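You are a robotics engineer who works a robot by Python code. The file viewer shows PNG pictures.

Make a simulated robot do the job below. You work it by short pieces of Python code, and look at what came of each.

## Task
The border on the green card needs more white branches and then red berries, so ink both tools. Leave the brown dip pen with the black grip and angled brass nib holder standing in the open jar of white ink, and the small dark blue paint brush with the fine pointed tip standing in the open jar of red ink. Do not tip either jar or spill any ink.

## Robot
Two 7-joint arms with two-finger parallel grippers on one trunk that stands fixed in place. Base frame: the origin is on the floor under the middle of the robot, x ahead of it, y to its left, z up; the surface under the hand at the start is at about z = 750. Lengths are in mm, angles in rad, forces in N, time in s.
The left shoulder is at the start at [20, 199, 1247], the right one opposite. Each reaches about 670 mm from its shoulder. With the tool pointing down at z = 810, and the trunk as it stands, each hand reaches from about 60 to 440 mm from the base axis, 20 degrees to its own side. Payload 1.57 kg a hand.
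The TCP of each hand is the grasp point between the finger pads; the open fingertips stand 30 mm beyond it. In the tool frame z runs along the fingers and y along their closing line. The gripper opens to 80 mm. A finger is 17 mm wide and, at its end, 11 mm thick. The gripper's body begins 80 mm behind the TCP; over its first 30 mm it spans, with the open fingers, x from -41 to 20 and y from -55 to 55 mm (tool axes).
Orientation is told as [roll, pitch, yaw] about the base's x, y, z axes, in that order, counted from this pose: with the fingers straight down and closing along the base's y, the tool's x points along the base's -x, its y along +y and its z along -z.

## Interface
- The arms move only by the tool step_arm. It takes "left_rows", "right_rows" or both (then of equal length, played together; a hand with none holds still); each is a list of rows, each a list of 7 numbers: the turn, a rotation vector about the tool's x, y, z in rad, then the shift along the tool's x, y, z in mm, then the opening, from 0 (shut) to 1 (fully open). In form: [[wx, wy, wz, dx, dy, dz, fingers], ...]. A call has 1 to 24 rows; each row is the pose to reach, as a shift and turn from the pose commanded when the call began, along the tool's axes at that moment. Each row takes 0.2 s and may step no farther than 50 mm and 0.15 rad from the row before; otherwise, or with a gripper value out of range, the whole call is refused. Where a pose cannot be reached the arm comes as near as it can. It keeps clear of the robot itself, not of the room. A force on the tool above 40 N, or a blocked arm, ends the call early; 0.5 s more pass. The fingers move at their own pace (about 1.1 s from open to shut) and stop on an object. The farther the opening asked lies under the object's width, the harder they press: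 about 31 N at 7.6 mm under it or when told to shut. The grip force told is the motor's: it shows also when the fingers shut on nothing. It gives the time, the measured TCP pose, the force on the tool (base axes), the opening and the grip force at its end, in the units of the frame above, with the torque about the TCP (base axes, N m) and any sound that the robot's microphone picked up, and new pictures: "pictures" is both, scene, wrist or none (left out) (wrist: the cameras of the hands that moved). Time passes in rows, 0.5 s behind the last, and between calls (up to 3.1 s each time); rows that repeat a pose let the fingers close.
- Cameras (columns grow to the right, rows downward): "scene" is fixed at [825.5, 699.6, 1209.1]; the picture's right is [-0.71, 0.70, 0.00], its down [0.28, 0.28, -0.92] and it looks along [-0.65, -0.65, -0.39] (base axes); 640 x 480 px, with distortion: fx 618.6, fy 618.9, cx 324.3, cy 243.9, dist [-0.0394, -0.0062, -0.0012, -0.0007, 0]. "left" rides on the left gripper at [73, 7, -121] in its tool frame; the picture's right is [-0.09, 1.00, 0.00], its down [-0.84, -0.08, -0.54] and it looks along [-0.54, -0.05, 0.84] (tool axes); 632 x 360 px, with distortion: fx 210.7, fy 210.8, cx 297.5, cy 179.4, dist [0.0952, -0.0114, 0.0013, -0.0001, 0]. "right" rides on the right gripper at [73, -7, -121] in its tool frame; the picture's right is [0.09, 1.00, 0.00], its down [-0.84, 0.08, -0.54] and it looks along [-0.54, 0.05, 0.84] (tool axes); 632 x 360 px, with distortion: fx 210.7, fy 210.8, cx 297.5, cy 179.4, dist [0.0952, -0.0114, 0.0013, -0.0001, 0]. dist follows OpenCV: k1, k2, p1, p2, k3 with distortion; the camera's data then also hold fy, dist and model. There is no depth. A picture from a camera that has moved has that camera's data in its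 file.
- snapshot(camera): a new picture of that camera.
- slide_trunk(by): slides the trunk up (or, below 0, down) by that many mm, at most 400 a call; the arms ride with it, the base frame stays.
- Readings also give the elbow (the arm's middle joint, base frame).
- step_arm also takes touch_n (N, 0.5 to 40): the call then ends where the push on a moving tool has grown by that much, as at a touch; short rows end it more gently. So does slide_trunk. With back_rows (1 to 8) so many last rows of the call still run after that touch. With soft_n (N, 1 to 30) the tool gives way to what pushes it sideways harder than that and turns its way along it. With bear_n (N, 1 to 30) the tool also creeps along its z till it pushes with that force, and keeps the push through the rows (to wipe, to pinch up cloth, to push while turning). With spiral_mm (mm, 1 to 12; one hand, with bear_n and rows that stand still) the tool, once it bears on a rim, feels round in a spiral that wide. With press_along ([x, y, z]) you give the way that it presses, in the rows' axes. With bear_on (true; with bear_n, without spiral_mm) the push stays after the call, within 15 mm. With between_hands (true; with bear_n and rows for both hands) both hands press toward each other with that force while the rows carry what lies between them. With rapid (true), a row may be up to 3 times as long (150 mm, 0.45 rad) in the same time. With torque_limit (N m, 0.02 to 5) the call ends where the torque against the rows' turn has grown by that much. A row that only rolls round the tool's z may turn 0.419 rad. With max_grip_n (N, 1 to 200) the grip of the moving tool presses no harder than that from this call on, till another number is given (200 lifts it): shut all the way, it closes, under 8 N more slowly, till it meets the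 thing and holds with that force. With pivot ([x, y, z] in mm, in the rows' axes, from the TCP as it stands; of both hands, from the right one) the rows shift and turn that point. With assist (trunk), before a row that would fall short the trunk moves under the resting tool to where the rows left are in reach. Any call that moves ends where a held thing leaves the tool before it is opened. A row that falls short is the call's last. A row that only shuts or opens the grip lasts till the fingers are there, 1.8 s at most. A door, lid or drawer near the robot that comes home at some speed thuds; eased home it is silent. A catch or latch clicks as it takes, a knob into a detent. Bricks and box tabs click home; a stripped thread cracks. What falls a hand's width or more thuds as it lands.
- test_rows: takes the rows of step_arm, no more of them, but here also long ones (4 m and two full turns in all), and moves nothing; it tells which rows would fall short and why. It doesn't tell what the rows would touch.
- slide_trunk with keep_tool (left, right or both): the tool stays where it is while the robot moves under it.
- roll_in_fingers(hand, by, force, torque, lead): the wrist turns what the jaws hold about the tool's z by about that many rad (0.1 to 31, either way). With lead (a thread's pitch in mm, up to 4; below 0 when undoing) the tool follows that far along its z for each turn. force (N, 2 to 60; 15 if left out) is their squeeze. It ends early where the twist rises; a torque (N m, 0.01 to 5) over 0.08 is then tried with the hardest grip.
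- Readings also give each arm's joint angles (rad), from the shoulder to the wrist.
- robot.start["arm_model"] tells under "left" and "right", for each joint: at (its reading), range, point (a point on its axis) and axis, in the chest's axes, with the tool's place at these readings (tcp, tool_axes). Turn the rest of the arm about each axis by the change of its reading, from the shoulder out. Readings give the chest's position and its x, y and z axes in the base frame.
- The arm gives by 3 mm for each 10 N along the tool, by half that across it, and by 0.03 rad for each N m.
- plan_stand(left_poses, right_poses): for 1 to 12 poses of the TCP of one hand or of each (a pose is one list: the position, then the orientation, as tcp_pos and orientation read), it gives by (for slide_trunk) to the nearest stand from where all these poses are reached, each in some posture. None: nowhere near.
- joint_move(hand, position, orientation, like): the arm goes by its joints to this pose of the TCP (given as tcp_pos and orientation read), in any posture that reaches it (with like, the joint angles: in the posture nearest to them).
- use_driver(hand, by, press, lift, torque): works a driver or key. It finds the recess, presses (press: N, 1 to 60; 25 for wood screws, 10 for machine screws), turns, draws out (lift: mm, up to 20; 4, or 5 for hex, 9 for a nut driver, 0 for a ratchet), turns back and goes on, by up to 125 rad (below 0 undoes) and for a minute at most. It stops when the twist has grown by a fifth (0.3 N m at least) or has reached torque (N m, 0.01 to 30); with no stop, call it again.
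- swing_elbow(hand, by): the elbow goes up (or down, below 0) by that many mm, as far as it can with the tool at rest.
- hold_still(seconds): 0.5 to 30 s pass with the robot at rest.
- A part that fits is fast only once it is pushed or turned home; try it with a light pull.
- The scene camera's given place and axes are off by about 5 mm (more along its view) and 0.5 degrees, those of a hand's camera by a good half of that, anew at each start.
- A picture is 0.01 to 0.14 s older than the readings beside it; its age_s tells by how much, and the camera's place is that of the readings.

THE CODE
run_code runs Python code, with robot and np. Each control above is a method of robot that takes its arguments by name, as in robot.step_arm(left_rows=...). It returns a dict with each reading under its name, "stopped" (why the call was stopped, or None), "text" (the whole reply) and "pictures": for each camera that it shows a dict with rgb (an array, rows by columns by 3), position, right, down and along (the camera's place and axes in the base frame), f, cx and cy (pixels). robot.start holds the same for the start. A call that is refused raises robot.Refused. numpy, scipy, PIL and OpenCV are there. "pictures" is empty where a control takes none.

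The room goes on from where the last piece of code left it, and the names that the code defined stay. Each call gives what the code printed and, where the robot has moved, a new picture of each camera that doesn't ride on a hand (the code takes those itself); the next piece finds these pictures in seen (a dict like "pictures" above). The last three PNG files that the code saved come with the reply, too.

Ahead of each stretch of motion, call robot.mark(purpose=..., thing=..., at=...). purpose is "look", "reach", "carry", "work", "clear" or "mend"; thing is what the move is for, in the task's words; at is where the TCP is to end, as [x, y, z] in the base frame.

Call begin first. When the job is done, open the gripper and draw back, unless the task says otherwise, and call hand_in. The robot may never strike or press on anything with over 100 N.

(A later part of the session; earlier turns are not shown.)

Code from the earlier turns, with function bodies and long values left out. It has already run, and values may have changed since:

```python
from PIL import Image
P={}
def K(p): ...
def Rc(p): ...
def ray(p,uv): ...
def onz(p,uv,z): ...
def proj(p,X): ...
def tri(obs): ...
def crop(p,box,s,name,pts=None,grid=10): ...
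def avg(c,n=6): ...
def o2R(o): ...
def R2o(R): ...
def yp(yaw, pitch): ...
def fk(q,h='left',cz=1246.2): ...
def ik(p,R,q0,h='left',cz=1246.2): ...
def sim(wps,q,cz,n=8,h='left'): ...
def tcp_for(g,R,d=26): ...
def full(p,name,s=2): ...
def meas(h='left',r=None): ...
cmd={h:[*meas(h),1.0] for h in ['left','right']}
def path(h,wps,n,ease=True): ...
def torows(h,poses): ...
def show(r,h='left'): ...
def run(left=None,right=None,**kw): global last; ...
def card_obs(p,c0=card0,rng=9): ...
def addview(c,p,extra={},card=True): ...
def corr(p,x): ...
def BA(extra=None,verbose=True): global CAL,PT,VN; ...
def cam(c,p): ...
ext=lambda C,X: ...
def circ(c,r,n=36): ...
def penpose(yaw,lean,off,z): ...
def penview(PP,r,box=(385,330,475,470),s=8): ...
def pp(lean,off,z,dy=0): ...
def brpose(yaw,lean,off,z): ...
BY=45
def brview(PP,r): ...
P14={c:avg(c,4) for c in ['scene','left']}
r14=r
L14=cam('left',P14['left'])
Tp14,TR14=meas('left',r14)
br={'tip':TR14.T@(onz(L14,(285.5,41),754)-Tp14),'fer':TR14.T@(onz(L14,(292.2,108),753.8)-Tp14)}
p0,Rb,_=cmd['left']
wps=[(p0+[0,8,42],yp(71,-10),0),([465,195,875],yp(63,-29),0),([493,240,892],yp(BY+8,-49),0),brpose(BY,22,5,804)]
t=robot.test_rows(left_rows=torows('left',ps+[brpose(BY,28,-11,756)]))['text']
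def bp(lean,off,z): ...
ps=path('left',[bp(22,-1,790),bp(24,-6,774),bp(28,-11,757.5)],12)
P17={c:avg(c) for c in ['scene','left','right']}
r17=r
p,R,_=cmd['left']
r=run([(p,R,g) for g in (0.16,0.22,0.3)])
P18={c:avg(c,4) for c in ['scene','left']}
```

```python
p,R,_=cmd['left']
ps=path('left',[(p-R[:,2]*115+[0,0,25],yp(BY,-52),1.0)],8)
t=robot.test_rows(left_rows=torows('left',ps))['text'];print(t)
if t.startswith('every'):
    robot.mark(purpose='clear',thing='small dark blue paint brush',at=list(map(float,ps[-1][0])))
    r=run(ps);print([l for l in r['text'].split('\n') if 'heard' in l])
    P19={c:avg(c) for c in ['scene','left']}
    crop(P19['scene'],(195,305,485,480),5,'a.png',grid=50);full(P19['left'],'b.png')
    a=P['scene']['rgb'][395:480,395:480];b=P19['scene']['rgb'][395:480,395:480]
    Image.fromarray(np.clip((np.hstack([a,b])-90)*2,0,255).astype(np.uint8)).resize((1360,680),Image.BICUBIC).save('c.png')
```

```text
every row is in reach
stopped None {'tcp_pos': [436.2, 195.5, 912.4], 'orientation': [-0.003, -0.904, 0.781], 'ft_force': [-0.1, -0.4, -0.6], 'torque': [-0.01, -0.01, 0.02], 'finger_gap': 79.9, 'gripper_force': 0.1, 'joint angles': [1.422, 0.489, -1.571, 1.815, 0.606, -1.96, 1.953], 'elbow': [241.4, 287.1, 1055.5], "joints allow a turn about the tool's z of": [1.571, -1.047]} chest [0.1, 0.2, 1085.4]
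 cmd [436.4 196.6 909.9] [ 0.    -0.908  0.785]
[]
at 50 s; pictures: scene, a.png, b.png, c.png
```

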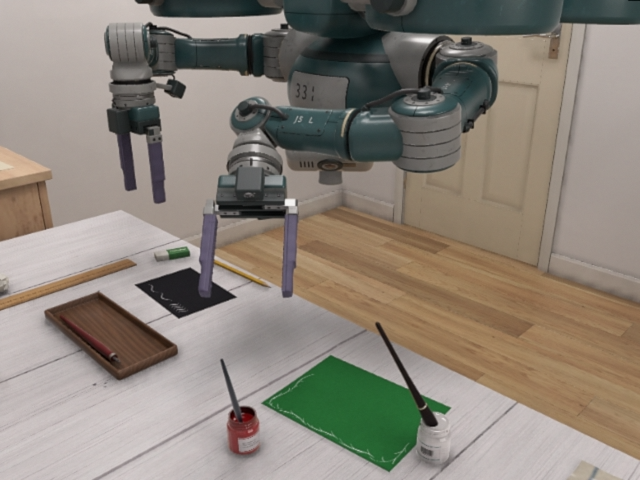

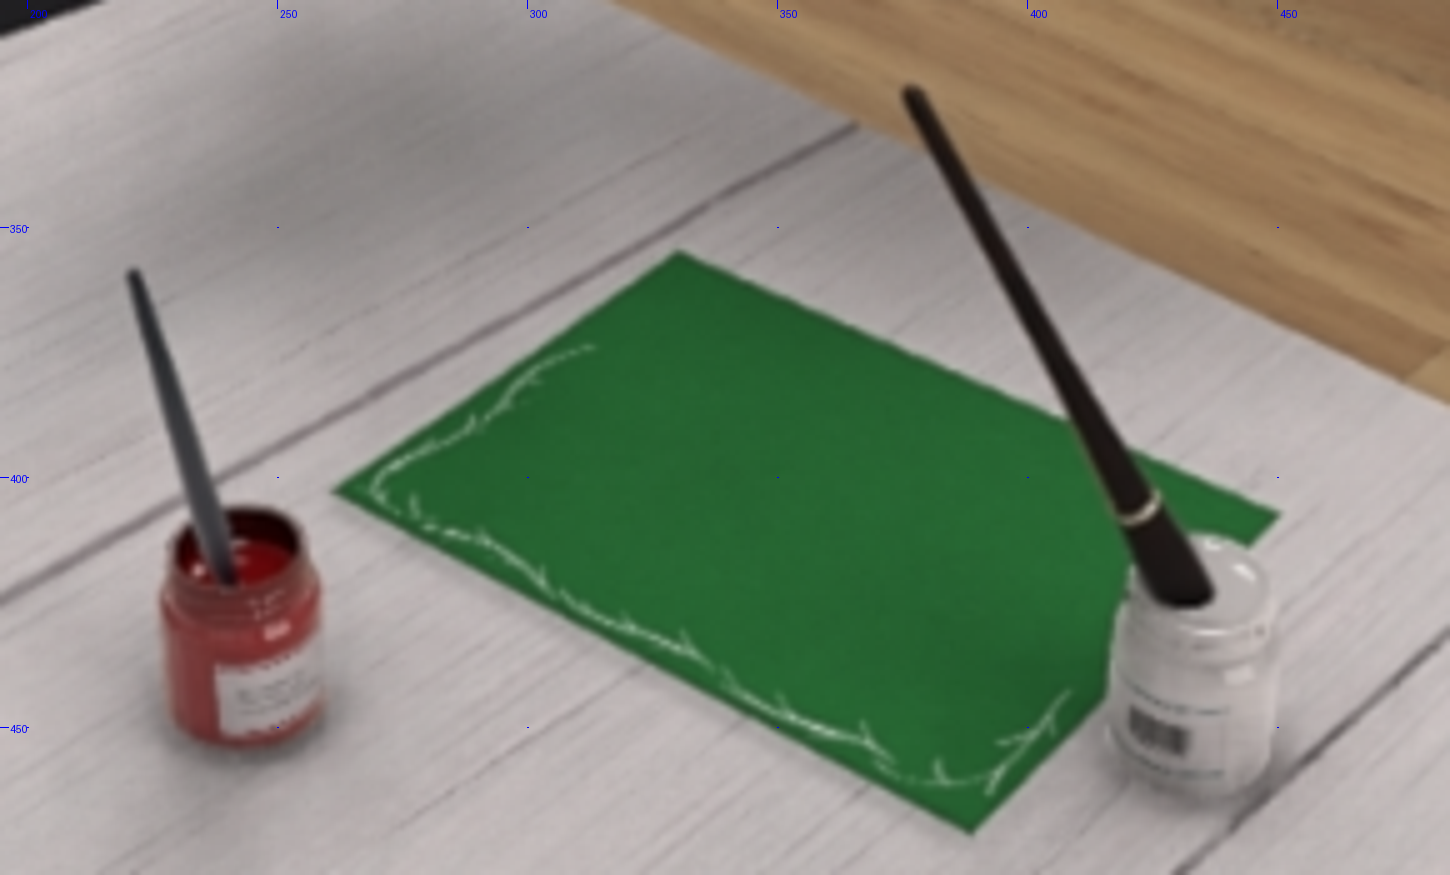

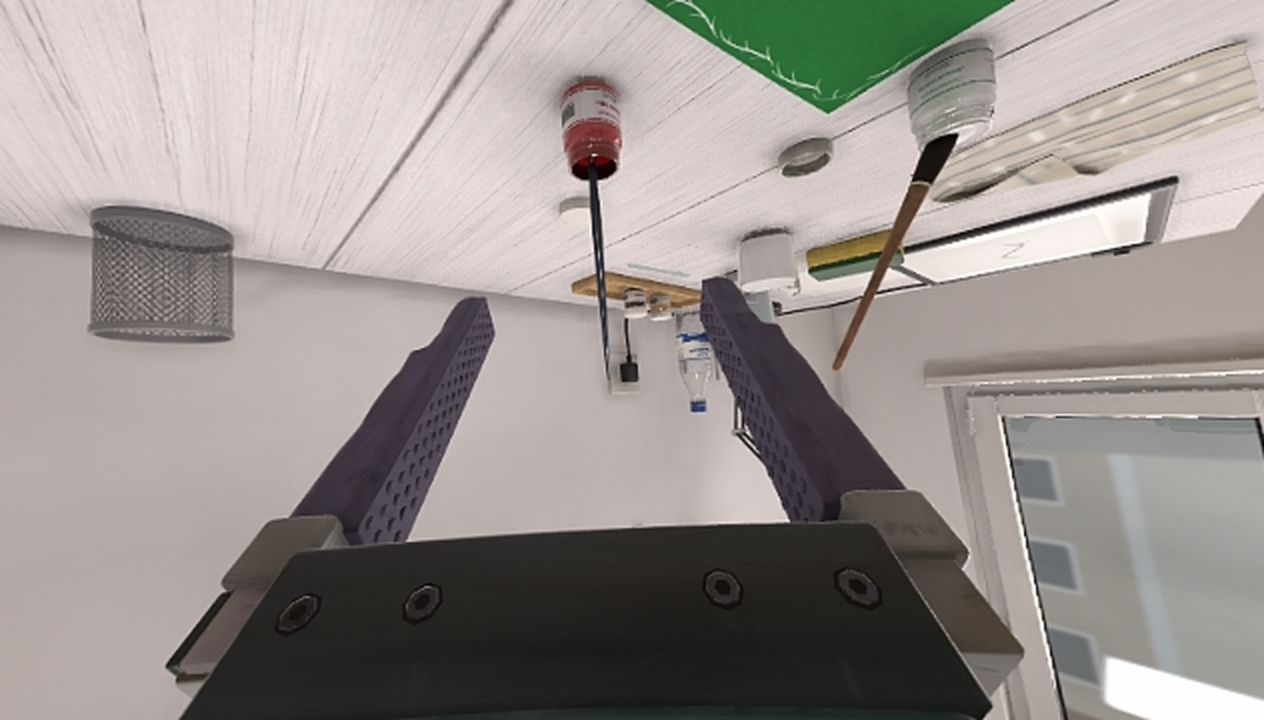

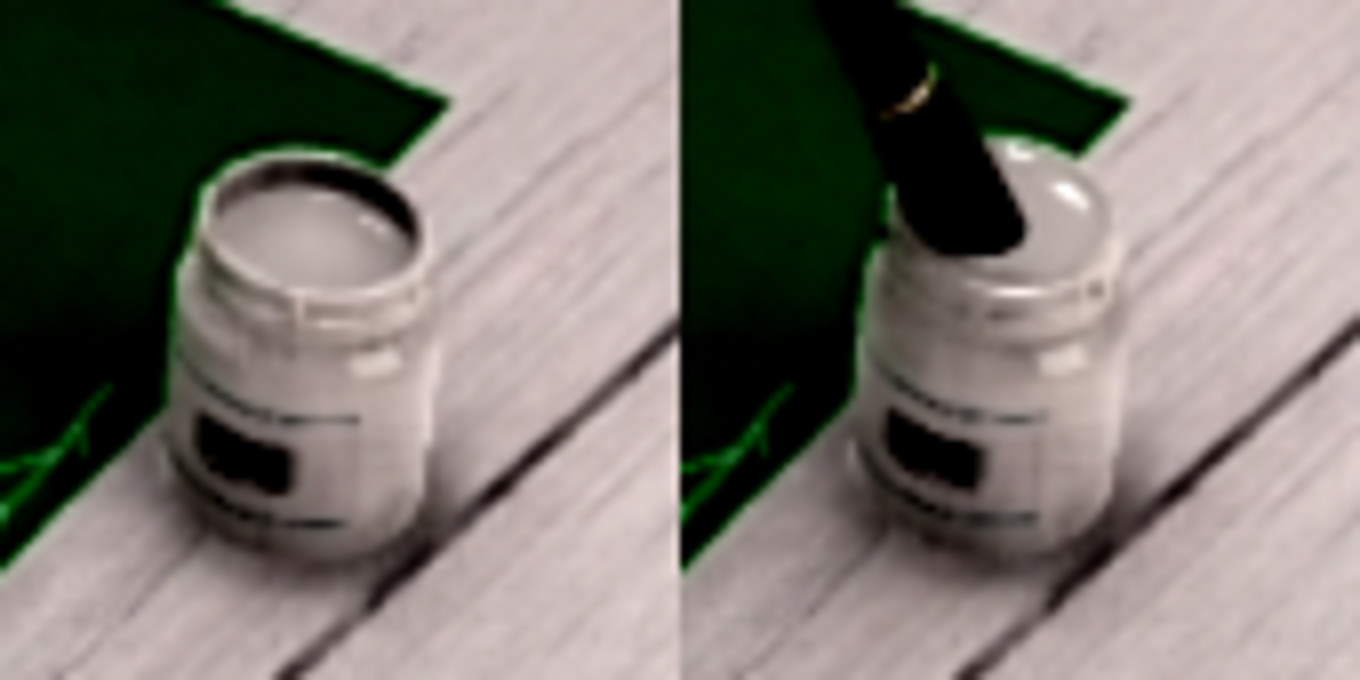

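Request:
hand_in()

```text
Handed in.
```

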